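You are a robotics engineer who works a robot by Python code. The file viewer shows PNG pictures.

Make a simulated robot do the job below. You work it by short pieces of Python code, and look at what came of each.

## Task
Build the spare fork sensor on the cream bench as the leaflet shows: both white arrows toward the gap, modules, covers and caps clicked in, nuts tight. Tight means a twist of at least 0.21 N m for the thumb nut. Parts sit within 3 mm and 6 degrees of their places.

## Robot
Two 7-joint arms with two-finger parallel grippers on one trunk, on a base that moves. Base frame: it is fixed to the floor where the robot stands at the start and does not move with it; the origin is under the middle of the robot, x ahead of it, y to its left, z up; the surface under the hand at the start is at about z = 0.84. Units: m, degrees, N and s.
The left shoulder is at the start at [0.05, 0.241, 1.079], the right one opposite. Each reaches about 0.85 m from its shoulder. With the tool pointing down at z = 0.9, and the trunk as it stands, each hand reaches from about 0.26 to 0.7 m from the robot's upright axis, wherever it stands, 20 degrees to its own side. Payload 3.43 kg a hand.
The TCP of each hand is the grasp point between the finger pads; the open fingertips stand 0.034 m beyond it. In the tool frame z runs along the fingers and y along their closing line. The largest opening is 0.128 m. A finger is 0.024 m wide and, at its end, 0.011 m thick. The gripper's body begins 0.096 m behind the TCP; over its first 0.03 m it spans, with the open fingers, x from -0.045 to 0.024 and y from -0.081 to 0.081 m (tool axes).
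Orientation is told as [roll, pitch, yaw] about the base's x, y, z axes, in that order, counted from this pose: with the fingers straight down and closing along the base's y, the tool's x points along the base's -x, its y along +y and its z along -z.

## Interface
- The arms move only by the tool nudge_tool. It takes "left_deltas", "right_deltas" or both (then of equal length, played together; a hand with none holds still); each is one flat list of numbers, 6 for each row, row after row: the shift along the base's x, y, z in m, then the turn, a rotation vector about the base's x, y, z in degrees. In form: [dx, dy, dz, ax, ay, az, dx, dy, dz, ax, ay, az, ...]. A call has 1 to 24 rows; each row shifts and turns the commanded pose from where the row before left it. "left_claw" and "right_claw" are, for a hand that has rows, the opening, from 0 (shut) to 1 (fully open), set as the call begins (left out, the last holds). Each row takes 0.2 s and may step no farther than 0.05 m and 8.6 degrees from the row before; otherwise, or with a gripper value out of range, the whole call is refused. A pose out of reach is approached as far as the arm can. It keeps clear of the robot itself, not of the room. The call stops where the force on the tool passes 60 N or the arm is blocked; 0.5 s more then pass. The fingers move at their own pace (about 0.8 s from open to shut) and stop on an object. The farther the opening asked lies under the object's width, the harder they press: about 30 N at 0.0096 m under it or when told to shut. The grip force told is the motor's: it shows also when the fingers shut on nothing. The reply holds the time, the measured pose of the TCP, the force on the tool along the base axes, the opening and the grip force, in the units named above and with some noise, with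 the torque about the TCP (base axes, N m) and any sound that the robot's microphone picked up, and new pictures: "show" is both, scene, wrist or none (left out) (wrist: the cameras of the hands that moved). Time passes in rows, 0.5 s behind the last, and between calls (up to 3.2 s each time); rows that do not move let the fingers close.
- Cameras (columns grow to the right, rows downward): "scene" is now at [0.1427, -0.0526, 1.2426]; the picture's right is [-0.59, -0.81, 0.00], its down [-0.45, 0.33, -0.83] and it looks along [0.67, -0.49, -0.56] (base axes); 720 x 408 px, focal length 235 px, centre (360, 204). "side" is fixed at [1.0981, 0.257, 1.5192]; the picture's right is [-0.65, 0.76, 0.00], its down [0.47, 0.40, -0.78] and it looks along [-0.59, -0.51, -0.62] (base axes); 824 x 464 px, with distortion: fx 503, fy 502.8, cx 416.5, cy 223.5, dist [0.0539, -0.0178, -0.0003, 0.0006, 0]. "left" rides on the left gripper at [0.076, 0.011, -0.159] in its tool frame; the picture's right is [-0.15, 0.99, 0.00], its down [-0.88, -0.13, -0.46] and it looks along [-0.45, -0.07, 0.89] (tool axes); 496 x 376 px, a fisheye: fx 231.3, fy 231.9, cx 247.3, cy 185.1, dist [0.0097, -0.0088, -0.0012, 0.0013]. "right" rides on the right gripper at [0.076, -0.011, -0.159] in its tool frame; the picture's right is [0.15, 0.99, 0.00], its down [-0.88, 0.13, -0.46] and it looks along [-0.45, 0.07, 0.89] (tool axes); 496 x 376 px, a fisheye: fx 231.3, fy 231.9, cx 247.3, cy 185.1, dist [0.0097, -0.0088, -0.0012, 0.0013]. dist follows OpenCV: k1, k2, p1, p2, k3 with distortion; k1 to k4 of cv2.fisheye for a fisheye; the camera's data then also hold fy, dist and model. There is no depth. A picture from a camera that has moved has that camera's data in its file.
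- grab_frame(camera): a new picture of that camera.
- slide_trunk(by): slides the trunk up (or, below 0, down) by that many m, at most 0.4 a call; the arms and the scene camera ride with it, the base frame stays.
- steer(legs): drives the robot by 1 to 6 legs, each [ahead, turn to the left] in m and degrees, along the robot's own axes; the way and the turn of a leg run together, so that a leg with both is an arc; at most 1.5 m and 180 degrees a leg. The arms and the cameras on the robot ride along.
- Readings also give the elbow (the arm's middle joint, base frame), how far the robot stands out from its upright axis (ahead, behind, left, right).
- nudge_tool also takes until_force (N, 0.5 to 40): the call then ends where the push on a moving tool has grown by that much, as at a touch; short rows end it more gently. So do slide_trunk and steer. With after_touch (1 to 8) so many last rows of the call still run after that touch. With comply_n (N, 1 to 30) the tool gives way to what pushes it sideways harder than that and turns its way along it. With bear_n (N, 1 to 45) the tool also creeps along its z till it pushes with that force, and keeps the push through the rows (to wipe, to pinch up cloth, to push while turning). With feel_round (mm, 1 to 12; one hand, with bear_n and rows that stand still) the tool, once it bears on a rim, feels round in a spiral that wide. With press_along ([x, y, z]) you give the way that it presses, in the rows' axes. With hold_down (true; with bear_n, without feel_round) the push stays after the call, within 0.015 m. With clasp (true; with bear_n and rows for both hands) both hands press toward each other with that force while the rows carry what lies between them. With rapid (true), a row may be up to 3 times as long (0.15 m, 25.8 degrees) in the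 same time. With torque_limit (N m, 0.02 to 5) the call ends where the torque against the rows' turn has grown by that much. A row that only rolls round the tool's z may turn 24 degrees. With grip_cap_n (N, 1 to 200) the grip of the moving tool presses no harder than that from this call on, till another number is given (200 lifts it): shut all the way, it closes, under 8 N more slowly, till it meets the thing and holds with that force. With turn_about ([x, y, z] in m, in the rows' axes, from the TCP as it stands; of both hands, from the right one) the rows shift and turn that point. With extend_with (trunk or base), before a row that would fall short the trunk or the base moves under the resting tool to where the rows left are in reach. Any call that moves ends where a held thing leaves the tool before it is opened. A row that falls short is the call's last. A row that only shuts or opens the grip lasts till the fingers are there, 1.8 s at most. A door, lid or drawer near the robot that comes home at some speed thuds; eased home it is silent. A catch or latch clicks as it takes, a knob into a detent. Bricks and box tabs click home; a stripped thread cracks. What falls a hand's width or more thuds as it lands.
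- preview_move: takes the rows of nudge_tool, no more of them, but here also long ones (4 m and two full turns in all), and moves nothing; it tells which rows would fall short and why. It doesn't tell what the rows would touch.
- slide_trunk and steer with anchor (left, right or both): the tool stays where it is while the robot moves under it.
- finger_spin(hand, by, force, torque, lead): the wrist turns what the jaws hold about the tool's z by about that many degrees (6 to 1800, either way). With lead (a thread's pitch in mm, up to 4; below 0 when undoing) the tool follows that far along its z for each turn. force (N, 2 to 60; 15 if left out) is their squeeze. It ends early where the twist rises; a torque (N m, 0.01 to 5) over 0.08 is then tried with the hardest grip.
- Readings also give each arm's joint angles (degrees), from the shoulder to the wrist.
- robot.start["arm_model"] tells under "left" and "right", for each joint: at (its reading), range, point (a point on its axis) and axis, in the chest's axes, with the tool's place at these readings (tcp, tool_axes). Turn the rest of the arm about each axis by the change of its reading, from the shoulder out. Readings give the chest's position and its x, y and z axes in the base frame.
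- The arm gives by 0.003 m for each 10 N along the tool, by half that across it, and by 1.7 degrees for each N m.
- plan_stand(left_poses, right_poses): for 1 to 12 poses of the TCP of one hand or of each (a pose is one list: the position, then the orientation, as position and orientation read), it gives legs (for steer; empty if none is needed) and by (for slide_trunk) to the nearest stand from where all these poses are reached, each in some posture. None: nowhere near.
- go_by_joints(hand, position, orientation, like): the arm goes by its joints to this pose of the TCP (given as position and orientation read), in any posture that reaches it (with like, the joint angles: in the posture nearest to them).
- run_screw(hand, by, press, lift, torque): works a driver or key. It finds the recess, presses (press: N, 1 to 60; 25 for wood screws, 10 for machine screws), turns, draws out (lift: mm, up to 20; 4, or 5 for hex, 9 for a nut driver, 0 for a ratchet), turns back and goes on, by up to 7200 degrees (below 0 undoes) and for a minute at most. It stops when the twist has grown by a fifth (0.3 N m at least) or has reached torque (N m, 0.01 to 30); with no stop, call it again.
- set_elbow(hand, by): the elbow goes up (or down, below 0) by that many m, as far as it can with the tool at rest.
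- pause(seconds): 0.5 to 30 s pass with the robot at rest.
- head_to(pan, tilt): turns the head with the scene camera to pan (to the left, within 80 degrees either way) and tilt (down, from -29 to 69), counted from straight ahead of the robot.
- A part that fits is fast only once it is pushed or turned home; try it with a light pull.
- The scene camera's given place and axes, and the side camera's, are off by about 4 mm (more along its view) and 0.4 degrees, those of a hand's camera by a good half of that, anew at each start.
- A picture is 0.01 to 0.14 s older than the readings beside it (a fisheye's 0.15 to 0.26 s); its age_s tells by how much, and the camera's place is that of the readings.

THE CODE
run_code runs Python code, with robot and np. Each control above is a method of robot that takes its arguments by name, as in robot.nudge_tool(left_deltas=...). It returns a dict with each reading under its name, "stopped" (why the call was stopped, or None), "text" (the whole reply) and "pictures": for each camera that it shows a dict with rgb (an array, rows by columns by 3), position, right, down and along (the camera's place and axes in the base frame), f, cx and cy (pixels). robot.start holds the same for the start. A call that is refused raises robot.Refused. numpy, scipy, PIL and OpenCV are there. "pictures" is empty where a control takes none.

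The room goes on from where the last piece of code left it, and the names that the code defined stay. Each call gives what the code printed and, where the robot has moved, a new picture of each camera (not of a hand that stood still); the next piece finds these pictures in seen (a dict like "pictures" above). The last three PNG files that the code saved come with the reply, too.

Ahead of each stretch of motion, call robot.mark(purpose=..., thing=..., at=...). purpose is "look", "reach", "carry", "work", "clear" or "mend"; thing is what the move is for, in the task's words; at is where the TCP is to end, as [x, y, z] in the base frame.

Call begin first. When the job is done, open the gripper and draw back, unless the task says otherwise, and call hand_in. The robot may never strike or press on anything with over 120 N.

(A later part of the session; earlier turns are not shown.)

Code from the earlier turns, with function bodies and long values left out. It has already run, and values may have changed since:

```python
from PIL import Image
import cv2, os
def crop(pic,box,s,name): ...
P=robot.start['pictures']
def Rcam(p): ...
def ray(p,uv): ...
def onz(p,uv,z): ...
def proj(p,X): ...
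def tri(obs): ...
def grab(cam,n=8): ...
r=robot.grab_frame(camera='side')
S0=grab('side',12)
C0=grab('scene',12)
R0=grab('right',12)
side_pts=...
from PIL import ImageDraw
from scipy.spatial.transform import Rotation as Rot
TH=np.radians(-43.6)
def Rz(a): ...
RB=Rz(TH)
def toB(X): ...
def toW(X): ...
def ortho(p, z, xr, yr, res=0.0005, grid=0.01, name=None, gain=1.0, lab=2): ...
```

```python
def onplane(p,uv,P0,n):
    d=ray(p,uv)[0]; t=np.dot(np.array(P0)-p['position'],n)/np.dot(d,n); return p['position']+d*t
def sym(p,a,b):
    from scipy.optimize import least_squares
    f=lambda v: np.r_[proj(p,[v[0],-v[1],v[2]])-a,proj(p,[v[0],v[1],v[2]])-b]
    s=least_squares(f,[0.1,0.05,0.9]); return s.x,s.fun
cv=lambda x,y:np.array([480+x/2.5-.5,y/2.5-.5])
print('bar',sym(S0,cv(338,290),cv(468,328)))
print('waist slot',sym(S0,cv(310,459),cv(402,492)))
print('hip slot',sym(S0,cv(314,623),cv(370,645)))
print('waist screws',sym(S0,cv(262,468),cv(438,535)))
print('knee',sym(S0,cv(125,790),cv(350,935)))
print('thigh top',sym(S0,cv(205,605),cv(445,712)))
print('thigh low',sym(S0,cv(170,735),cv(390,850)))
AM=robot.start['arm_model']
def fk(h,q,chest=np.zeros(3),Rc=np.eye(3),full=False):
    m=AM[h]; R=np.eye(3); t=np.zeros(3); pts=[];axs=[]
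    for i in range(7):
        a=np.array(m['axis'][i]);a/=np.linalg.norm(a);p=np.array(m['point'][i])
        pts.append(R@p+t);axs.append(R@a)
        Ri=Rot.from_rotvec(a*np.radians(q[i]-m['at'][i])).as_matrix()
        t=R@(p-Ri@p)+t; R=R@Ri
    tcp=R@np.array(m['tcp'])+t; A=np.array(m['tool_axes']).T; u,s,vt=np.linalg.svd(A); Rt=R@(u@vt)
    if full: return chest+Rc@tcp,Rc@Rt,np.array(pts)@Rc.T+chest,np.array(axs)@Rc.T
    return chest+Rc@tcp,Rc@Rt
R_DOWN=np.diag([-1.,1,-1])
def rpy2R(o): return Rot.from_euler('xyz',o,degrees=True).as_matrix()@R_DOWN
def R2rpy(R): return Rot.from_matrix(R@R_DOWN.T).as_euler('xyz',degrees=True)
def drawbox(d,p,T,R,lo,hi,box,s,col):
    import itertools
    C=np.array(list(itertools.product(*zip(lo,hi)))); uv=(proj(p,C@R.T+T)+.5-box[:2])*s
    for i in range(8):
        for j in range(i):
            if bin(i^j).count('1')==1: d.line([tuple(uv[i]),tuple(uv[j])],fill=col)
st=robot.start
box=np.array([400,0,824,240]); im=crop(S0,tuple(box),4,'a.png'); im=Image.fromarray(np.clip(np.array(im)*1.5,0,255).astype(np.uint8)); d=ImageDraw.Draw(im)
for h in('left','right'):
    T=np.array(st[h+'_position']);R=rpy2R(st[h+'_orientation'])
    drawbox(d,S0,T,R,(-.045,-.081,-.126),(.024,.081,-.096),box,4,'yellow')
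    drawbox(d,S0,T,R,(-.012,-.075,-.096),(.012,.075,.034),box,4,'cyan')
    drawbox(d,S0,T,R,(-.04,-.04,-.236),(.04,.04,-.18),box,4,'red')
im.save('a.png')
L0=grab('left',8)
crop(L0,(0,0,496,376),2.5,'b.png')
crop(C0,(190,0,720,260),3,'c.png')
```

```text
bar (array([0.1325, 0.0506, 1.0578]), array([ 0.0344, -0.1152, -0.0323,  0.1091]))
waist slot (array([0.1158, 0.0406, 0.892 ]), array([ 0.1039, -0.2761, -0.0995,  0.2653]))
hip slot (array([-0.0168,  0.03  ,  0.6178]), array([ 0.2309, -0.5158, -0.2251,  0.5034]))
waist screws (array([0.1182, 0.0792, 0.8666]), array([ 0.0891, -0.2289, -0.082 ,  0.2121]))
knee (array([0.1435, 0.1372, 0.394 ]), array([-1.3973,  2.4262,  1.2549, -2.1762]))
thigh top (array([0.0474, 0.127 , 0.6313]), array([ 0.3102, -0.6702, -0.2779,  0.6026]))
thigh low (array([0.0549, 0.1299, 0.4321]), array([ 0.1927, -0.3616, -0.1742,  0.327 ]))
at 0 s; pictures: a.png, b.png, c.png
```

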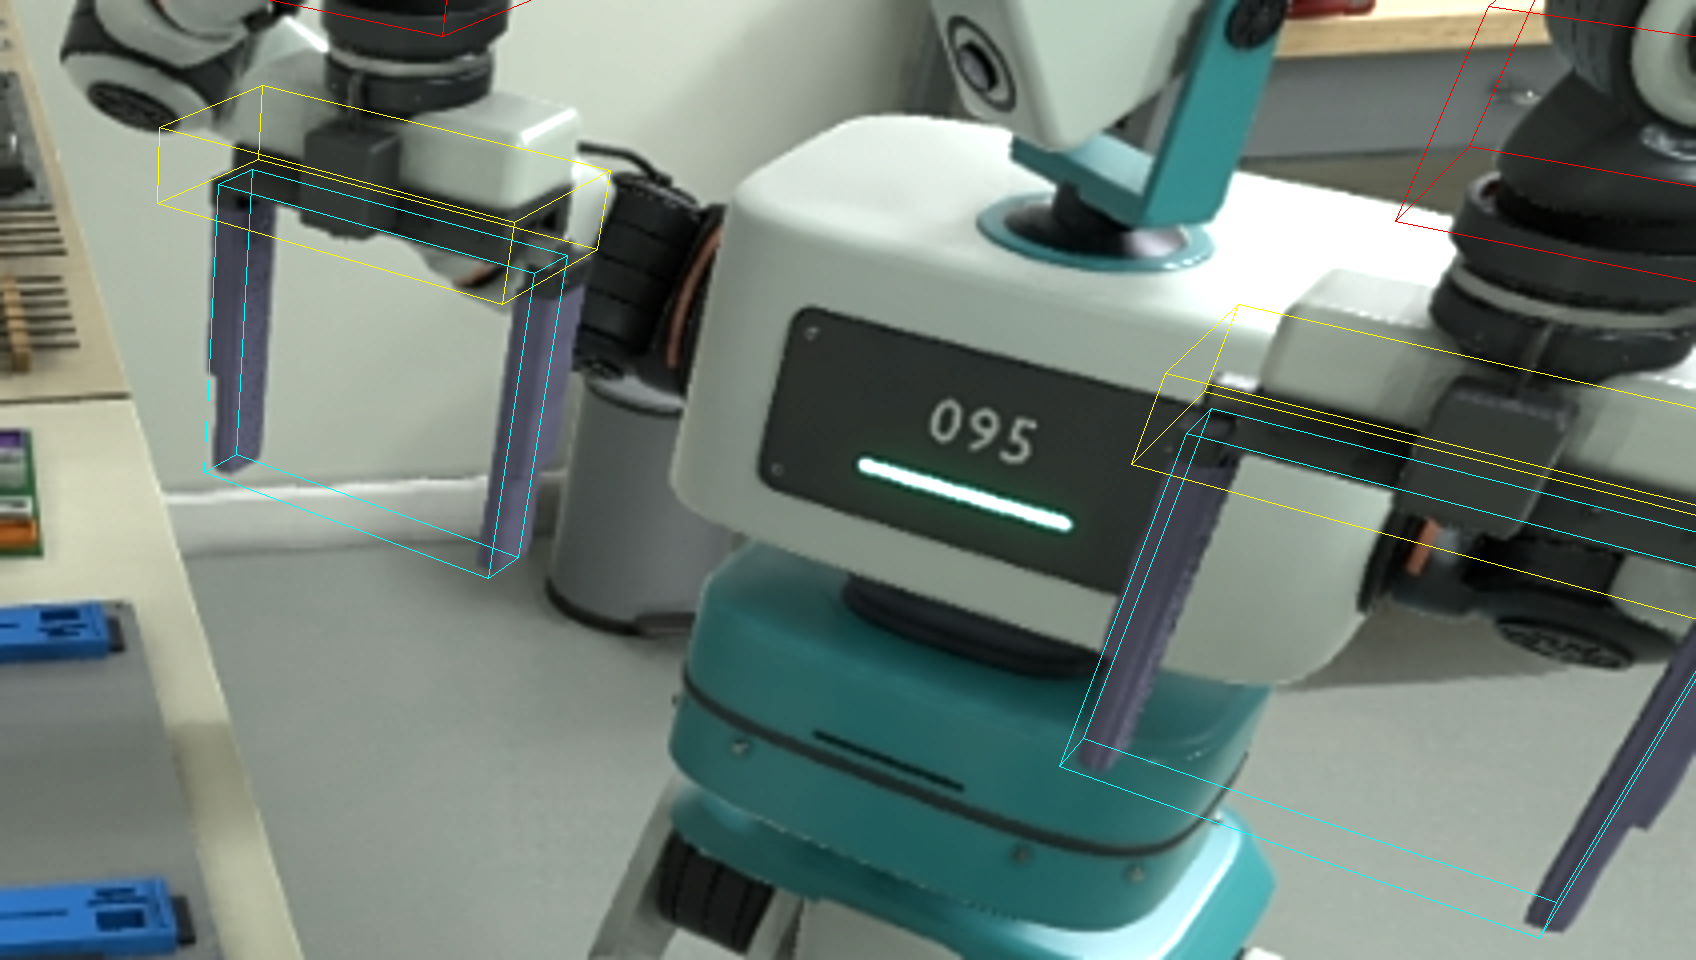

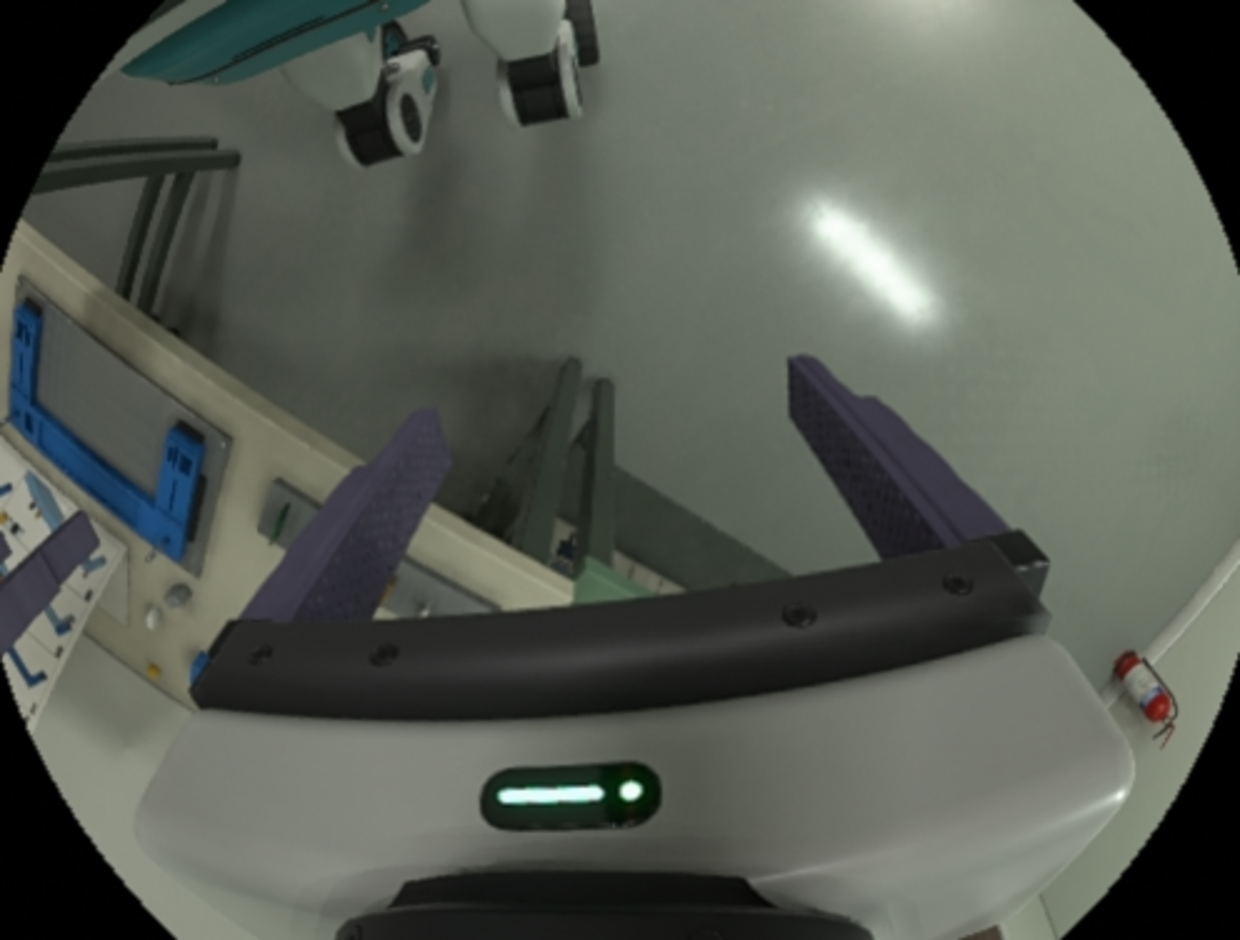

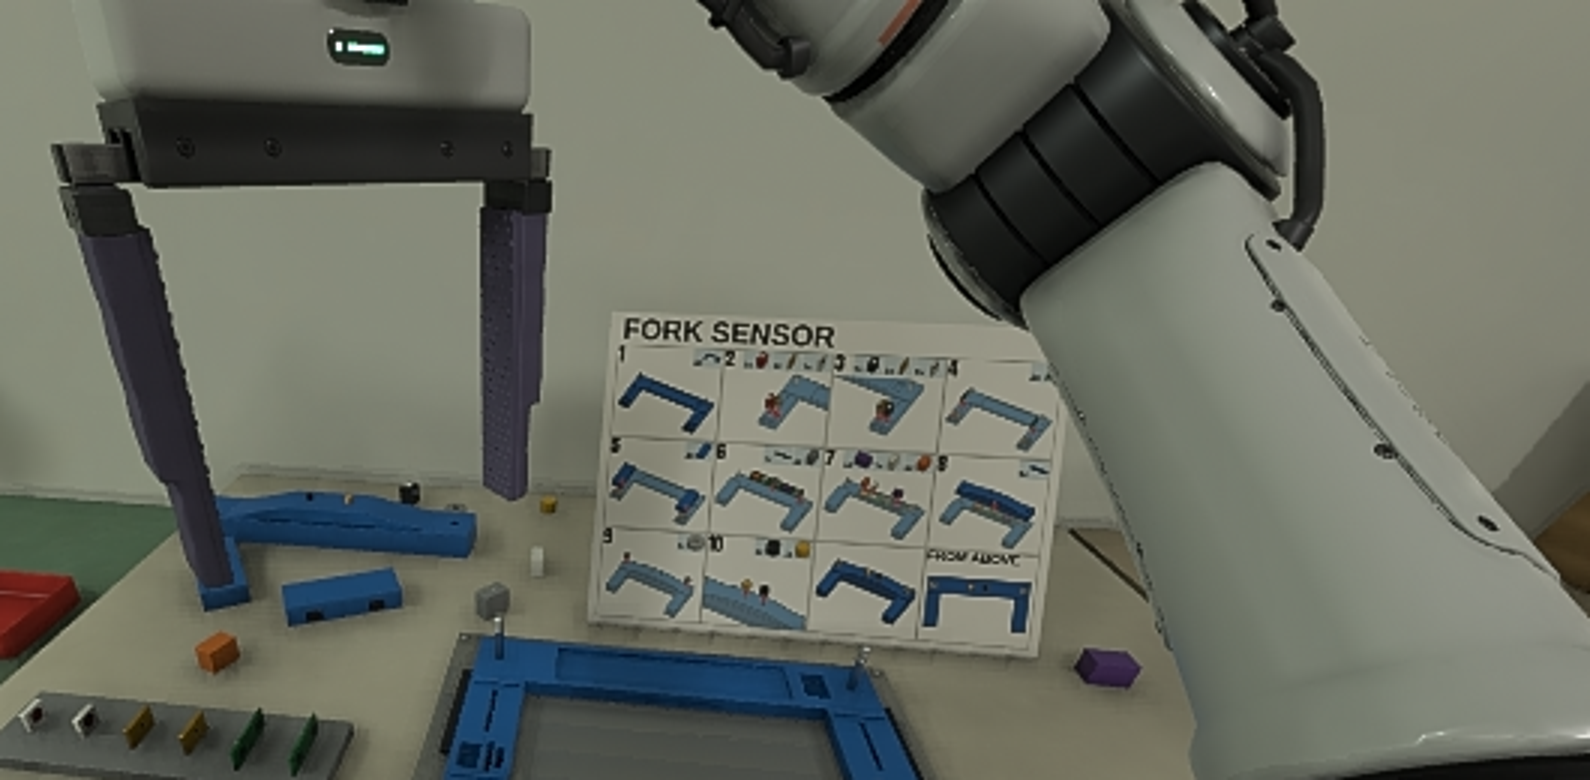

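```python
print(toB(onz(L0,[(1160/2.5,655/2.5),(1235/2.5,580/2.5),(1110/2.5,712/2.5)],0.0)))
print('legs',toB(onz(L0,[(572/2.5,362/2.5),(605/2.5,383/2.5),(238/2.5,160/2.5),(215/2.5,145/2.5)],0.0)))
def zoom(p,c,hw,s,name=None,gain=1.0,step=5,gamma=1.0):
    hw=(hw,hw) if np.isscalar(hw) else hw
    x0=int(round(c[0]))-hw[0];y0=int(round(c[1]))-hw[1]
    us=x0+(np.arange(2*hw[0]*s)+.5)/s-.5; vs=y0+(np.arange(2*hw[1]*s)+.5)/s-.5
    U,V=np.meshgrid(us,vs); im=cv2.remap(p.get('rgbf',p['rgb']).astype(np.float32),U.astype(np.float32),V.astype(np.float32),cv2.INTER_CUBIC)
    im=Image.fromarray((255*np.clip(im*gain/255,0,1)**gamma).astype(np.uint8)); d=ImageDraw.Draw(im)
    for u in range(x0,x0+2*hw[0]):
        if u%step==0: x=(u-x0+.5)*s; d.line([(x,0),(x,6)],fill='yellow'); d.text((x-8,7),str(u),fill='yellow')
    for v in range(y0,y0+2*hw[1]):
        if v%step==0: y=(v-y0+.5)*s; d.line([(0,y),(6,y)],fill='yellow'); d.text((8,y-5),str(v),fill='yellow')
    im.info['map']=(x0,y0,s)
    if name: im.save(name)
    return im
def sheet(ims,cols,name):
    w=max(i.width for i in ims);h=max(i.height for i in ims);rows=(len(ims)+cols-1)//cols
    S=Image.new('RGB',(w*cols,h*rows))
    for k,i in enumerate(ims): S.paste(i,((k%cols)*w,(k//cols)*h))
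    S.save(name)
sheet([zoom(S0,c,16,14,gain=1.5) for c in [(222,186),(177,310),(242,141),(208,281),(199,244),(279,238),(322,245),(387,331),(339,119)]],3,'a.png')
zoom(S0,(455,325),(45,70),10,'b.png',1.3,10)
zoom(S0,(400,195),(62,62),10,'c.png',1.4,10)
```

```text
[[-0.1047  3.7177  0.    ]
 [-0.7177  3.8467  0.    ]
 [ 0.3066  3.8226  0.    ]]
legs [[ 0.4637  0.516   0.    ]
 [ 0.4621  0.6085  0.    ]
 [ 0.4768 -0.4845  0.    ]
 [ 0.4734 -0.5767  0.    ]]
at 0 s; pictures: a.png, b.png, c.png
```

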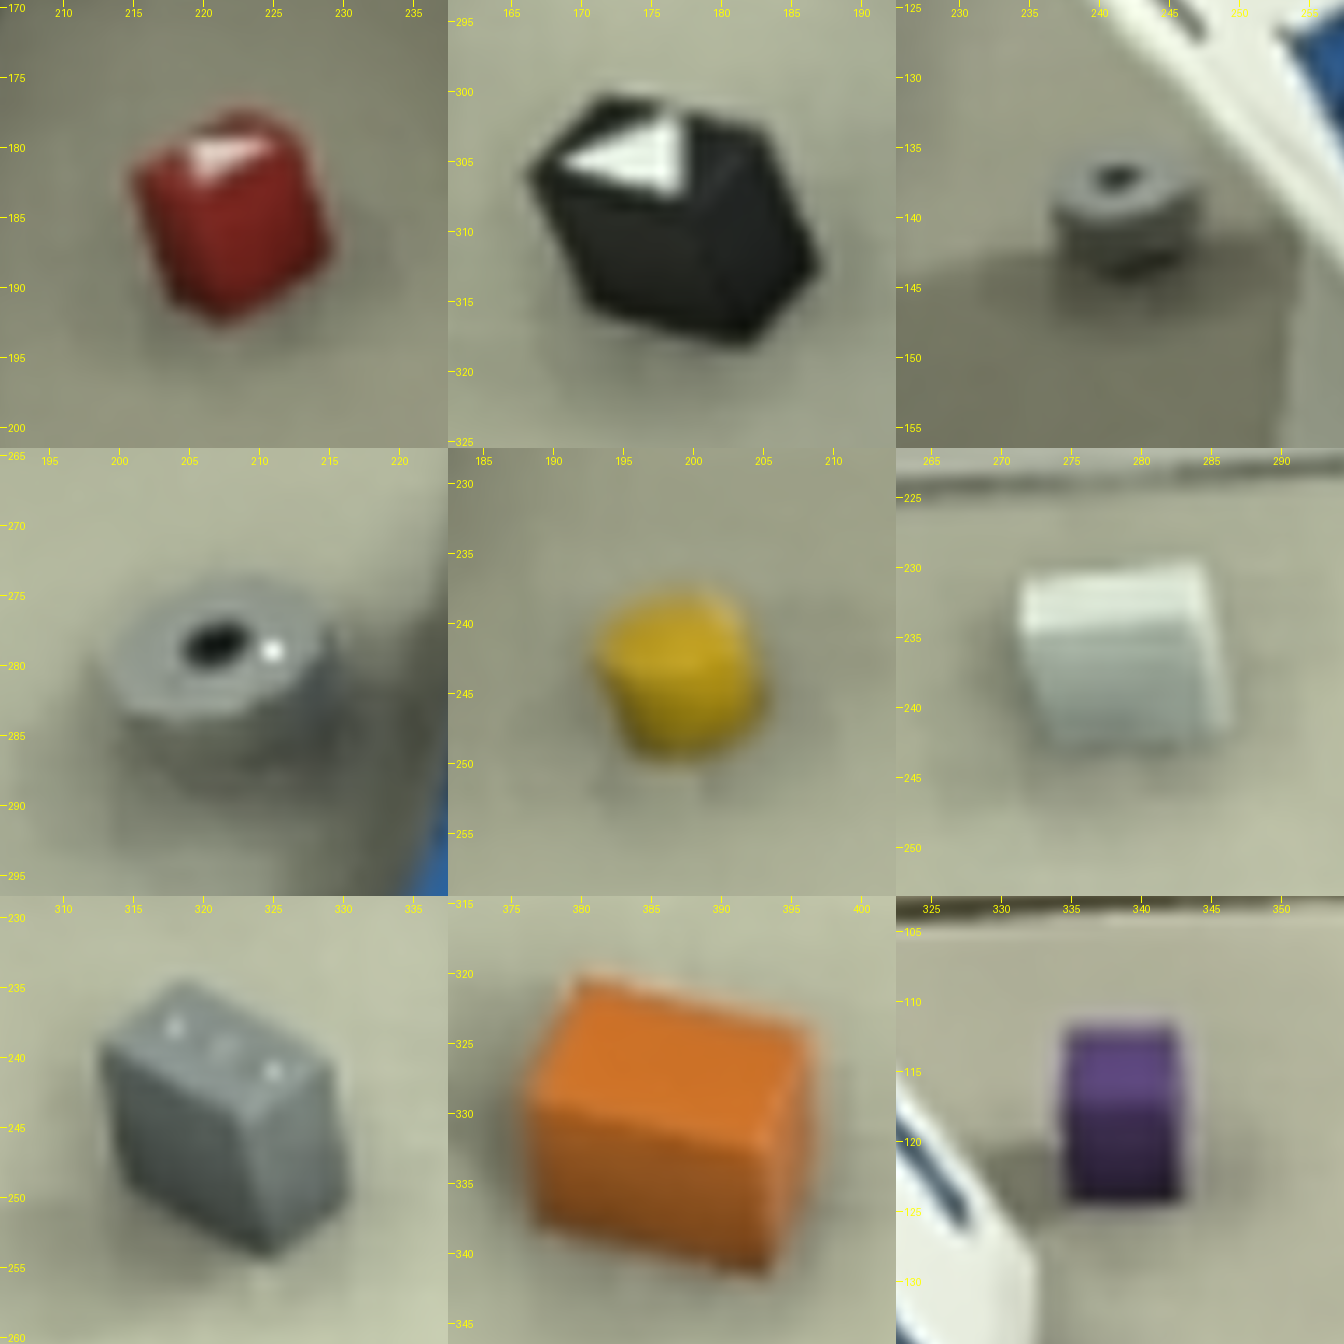

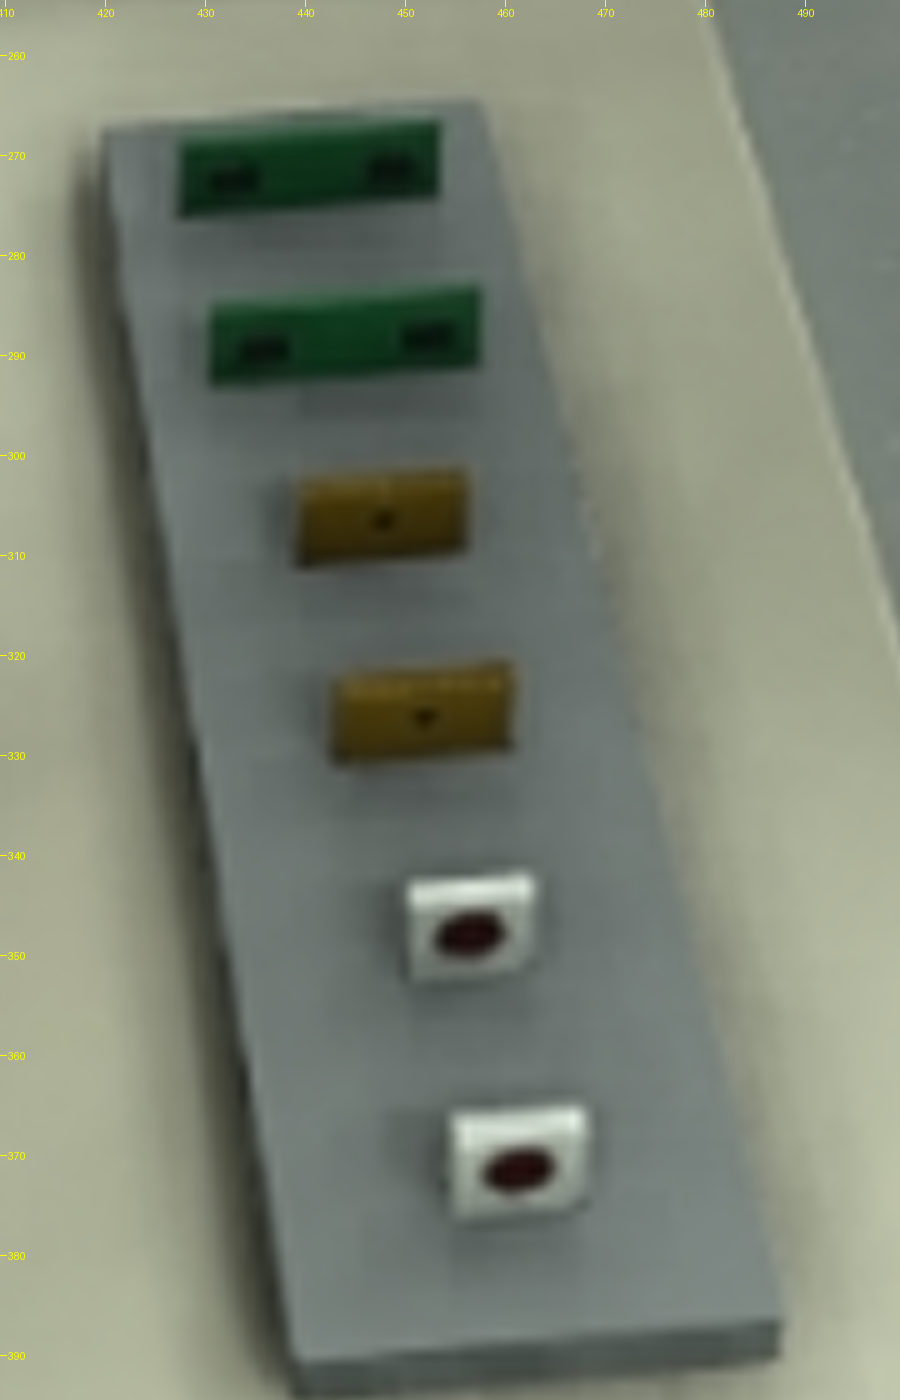

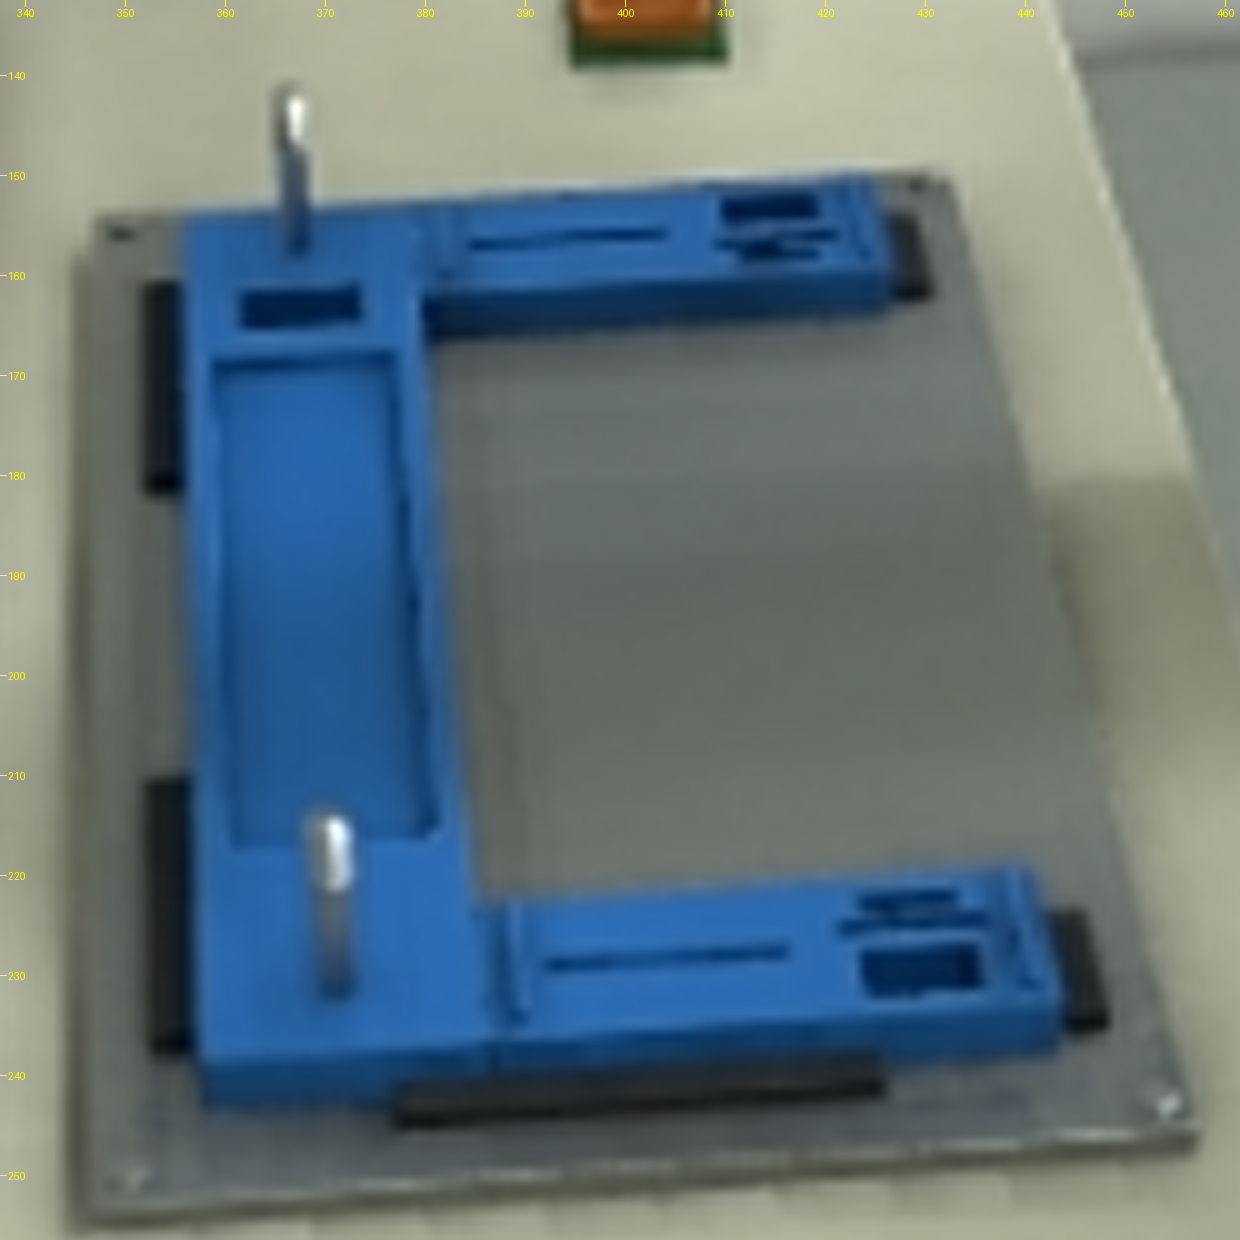

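```python
from scipy.optimize import least_squares, minimize
ZB=0.841
def boxfit(p,top,bot,z0=ZB):
    # top/bot: dict corner index(0..3 ccw) -> uv
    sg=[(1,1),(-1,1),(-1,-1),(1,-1)]
    c0=toB(onz(p,np.mean(list(top.values()),0),z0+.02))
    best=None
    for a0 in np.radians(np.arange(0,360,45)):
        def f(v):
            r=[]
            for dct,z in((top,z0+v[5]),(bot,z0)):
                for k,uv in dct.items():
                    X=np.r_[v[:2],z]+Rz(v[2])@np.array([sg[k][0]*v[3]/2,sg[k][1]*v[4]/2,0]); r+=list(proj(p,toW(X))-uv)
            return r
        s=least_squares(f,[c0[0],c0[1],a0,.02,.02,.02],bounds=([0,-1,-9,0,0,0],[2,1,9,.5,.5,.1]))
        if best is None or s.cost<best.cost-1e-6: best=s
    v=best.x.copy(); v[2]=np.degrees(v[2]); return v,np.round(best.fun,1)
print('black',boxfit(S0,{0:(166.3,306),1:(178,309),2:(183.2,303),3:(171.5,300.3)},{0:(170.8,315.5),1:(182,318.4),2:(187.2,312.5)}))
print('red',boxfit(S0,{0:(214.8,182),2:(227,179.3),3:(223,177)},{0:(217.8,190.8),1:(221.3,193.2),2:(229.3,188)}))
print('white',boxfit(S0,{0:(271.2,234.8),1:(283,233.8),2:(284.2,229.6),3:(271.5,230.7)},{0:(273.5,243),1:(285.5,242.5)}))
print('gray',boxfit(S0,{0:(312.6,239),1:(323.2,244.3),2:(329.3,239.8),3:(318.5,234.5)},{0:(314.7,249.3),1:(325,254.6),2:(330.6,249.7)}))
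print('orange',boxfit(S0,{0:(376,328.8),1:(393,332.3),2:(396.5,323.6),3:(380,320)},{0:(376.7,338),1:(393.3,341.7)}))
print('purple',boxfit(S0,{0:(334.3,117.5),1:(343,117.3),2:(342.7,111.4),3:(334.5,111.6)},{0:(334.5,124.6),1:(343.2,124.4)}))
print('arrow black',toB(onz(S0,[(168.5,305),(177,301.8),(177,307.5)],0.868)))
print('arrow red',toB(onz(S0,[(218.8,179.5),(225.5,179.5),(219.8,183)],0.868)))
print('nuts',toB(onz(S0,[(241.4,137.2),(206.8,278.5)],0.856)),'yellow',toB(onz(S0,(198.5,240.8),0.856)))
```

```text
black (array([  0.9732,   0.3037, -22.2599,   0.0231,   0.0138,   0.0244]), array([ 0. ,  0. , -0. , -0.2,  0. ,  0.1,  0.2,  0. , -0.2,  0.1,  0.1, -0. , -0. ,  0.1]))
red (array([  0.9731,  -0.0833, -39.6956,   0.0134,   0.0234,   0.0256]), array([ 0. , -0.1, -0.1, -0.2,  0.1,  0.3, -0.2,  0.2,  0.1, -0.4,  0.2,  0.2]))
white (array([0.8219, 0.1194, 1.3639, 0.0243, 0.0132, 0.023 ]), array([-0. , -0.1,  0.4, -0. , -0.2,  0.1,  0.3, -0.1, -0.3,  0.3, -0.2, -0.2]))
gray (array([  0.732 ,   0.1563, -39.9402,   0.0285,   0.0171,   0.0272]), array([ 0.1,  0. ,  0.2, -0. , -0.1, -0.1,  0.1,  0.1, -0.3, -0. , -0.1, -0.1,  0. ,  0.2]))
orange (array([  0.6133,   0.389 , -21.1618,   0.0293,   0.0194,   0.0237]), array([ 0.1, -0.1, -0.1,  0.1, -0. , -0. , -0.1, -0. ,  0.1, -0. ,  0.1,  0. ]))
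purple (array([ 0.7095, -0.4091, -0.0505,  0.0244,  0.0379,  0.0221]), array([-0.3,  0.1, -0.3, -0. ,  0.2, -0.1, -0.1,  0.1,  0.3,  0.1,  0.2, -0.1]))
arrow black [[0.982  0.3062 0.868 ]
 [0.9698 0.3002 0.868 ]
 [0.9662 0.3137 0.868 ]]
arrow red [[ 0.978  -0.0857  0.868 ]
 [ 0.9627 -0.0843  0.868 ]
 [ 0.9727 -0.0706  0.868 ]]
nuts [[ 0.9667 -0.3101  0.856 ]
 [ 0.938   0.2341  0.856 ]] yellow [0.9788 0.1215 0.856 ]
at 0 s; pictures: none, as the robot has not moved
```

```python
zoom(S0,(200,130),(130,130),5,'a.png',1.3,10)
zoom(S0,(110,360),(110,100),5,'b.png',1.3,10)
zoom(C0,(170,140),(170,70),5,'c.png',1.3,10)
```

```text
at 0 s; pictures: a.png, b.png, c.png
```

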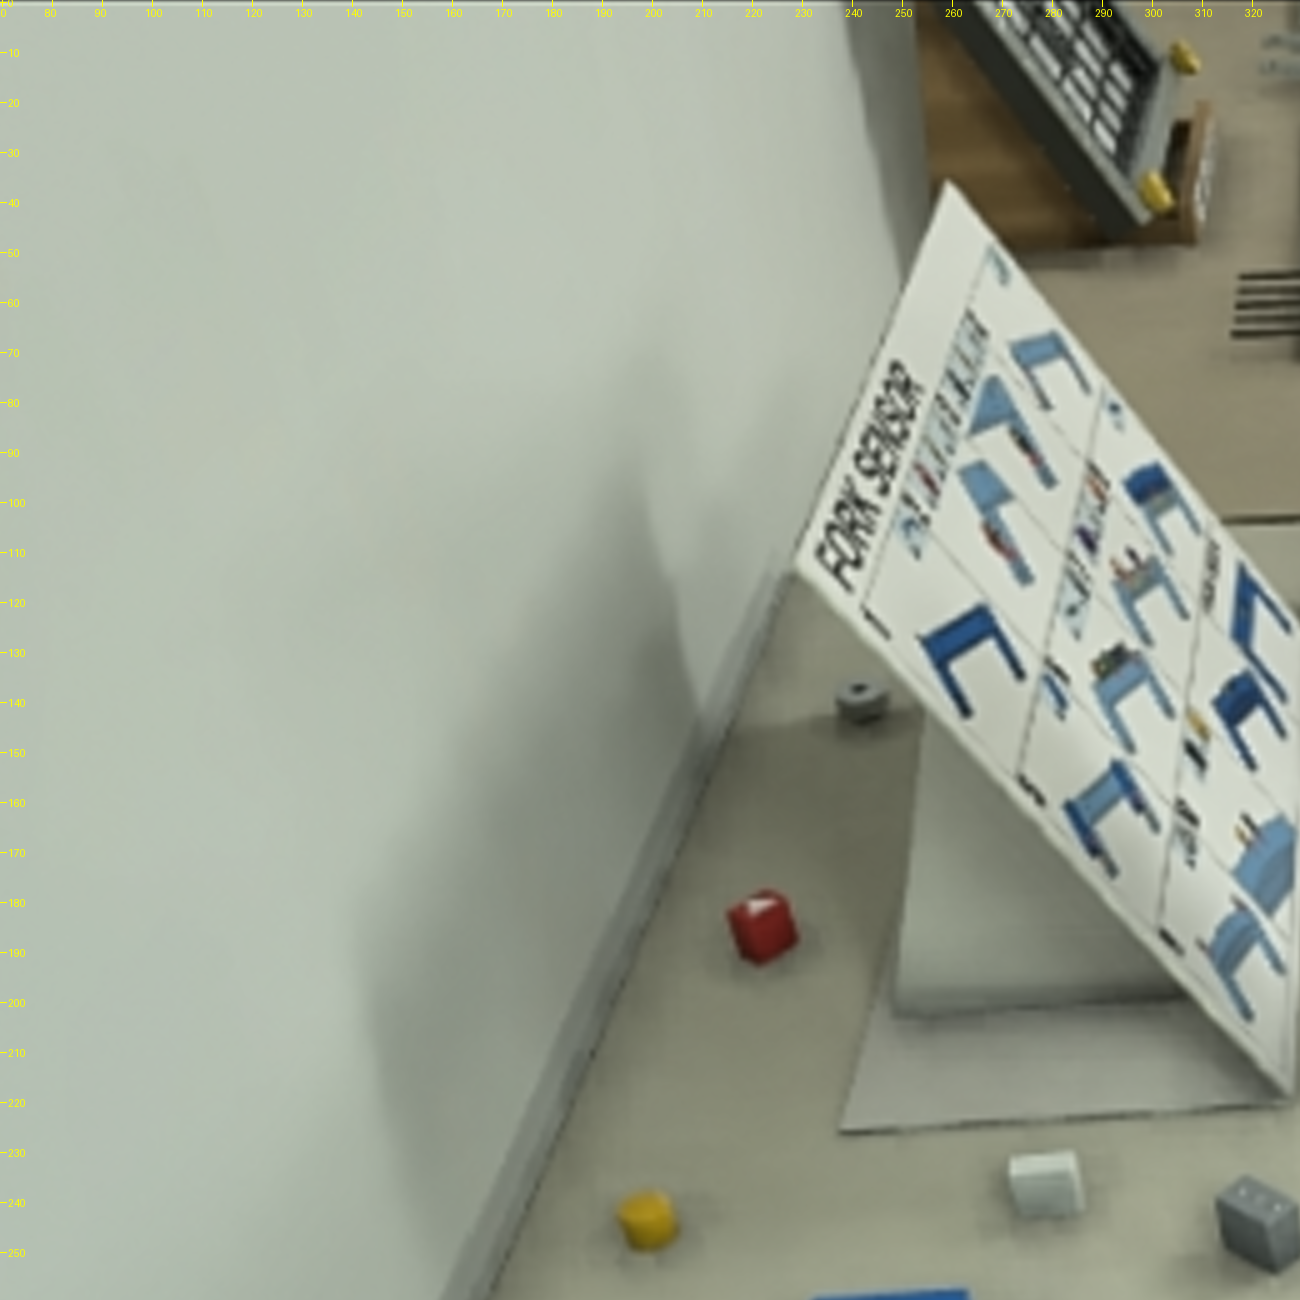

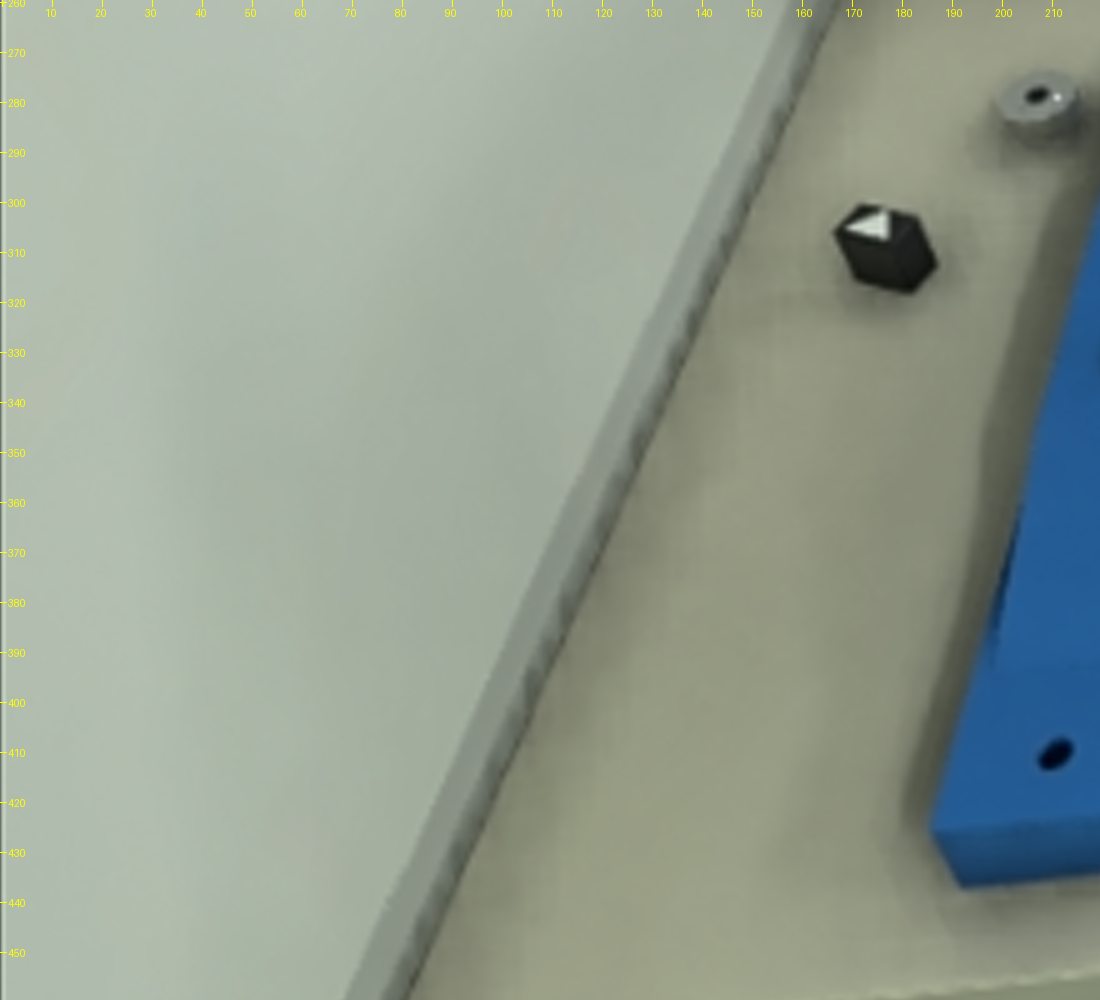

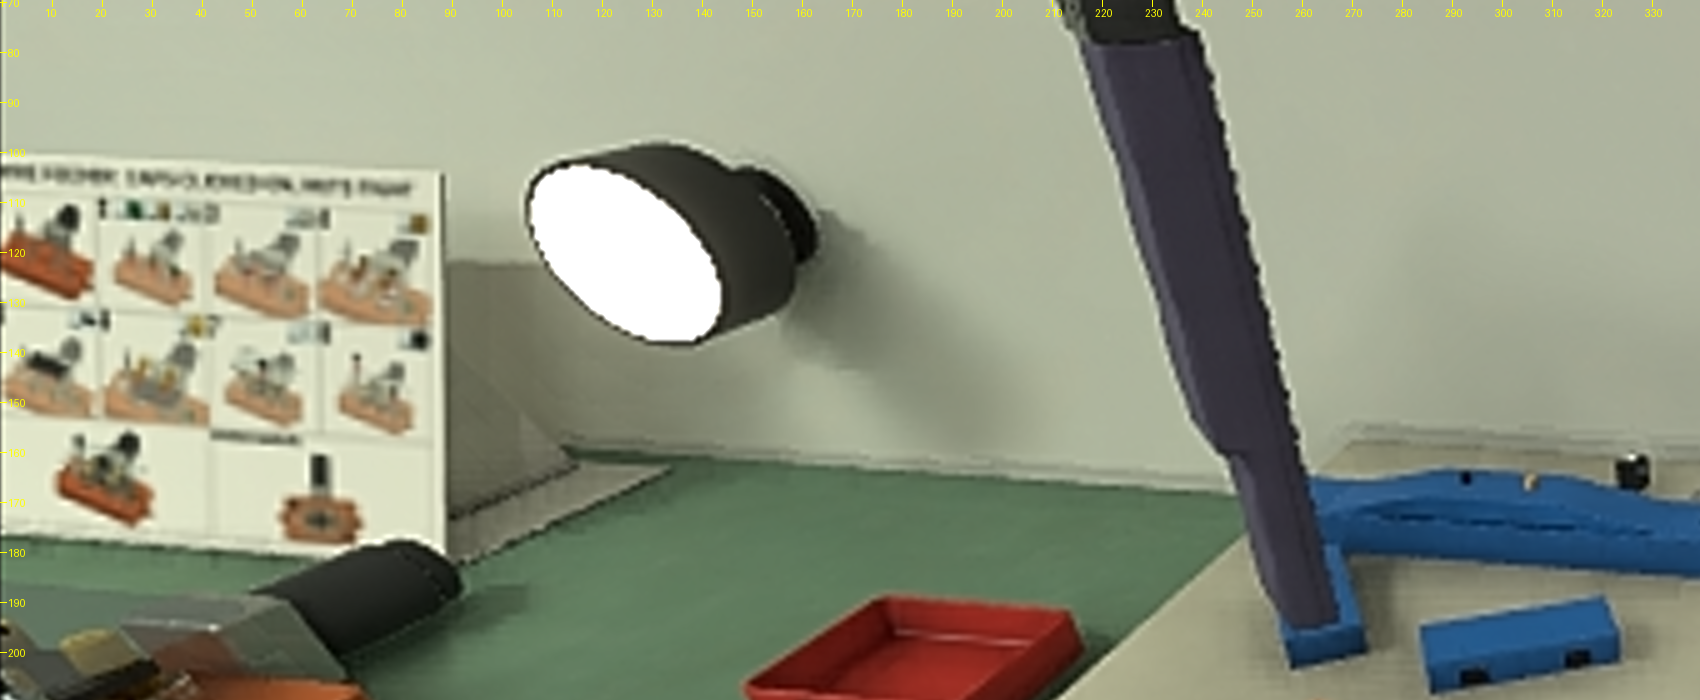

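```python
b0=toB(onz(S0,(248.5,202.5),0.844)); print('support corner',b0, 'front',toB(onz(S0,(306,199.5),0.844)))
print('edge',toB(onplane(S0,(254.6,142),toW(b0),toW([0,1,0]))))
print('back edge',toB(onz(S0,[(167,258),(81,459),(225,118)],0.841)))
def rrect(x0,x1,hy,r,z,n=6):
    P=[]
    for cx,cy,a in[(x1-r,hy-r,0),(x0+r,hy-r,90),(x0+r,-hy+r,180),(x1-r,-hy+r,270)]:
        for t in np.radians(np.linspace(a,a+90,n)): P.append([cx+r*np.cos(t),cy+r*np.sin(t),z])
    return np.array(P+[P[0]])
def drawl(im,p,P,col):
    x0,y0,s=im.info['map']; d=ImageDraw.Draw(im); uv=(np.atleast_2d(proj(p,P))-[x0,y0]+.5)*s
    if len(uv)==1: d.ellipse([uv[0,0]-2,uv[0,1]-2,uv[0,0]+2,uv[0,1]+2],fill=col)
    else: d.line([tuple(u) for u in uv],fill=col)
im=zoom(S0,(650,220),(150,215),3,None,1.5,20)
drawl(im,S0,rrect(-.12,.118,.145,.05,0.85),'red')
drawl(im,S0,rrect(-.15,.03,.19,.03,0.75),'yellow')
drawl(im,S0,rrect(-.1,.133,.165,.05,0.99),'cyan')
drawl(im,S0,rrect(-.1,.1,.2,.02,0.0),'white')
im.save('a.png')
im=zoom(L0,(150,50),(130,50),6,None,1.5,20)
drawl(im,L0,rrect(-.12,.118,.145,.05,0.85),'red')
drawl(im,L0,rrect(-.15,.03,.19,.03,0.75),'yellow')
drawl(im,L0,rrect(-.1,.1,.2,.02,0.0),'white')
im.save('b.png')
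def Rb(yaw,lean=0,leandir=180):
    # tool rotation in bench frame; yaw 0: closing along bench Y, camera toward the robot; lean: hand body leans toward leandir
    a=np.radians(leandir); ax=np.array([-np.sin(a),np.cos(a),0])
    return Rot.from_rotvec(ax*np.radians(lean)).as_matrix()@Rz(np.radians(yaw))@R_DOWN
def poseW(pb,Rb_): return list(toW(pb))+list(R2rpy(RB@Rb_))
r=robot.plan_stand(right_poses=[poseW([0.973,-0.083,0.888],Rb(-40))]); print(r['text'])
```

```text
support corner [ 0.9057 -0.0205  0.844 ] front [ 0.7773 -0.0198  0.844 ]
edge [ 0.8621 -0.0205  0.9969]
back edge [[ 1.0355  0.1508  0.841 ]
 [ 1.0323  0.5532  0.841 ]
 [ 1.041  -0.4601  0.841 ]]
legs: [[0.0, -45.0], [0.2121, 0.0], [0.0, 60.0]]
by: -0.1
at 0 s; pictures: scene, side, a.png, b.png
```

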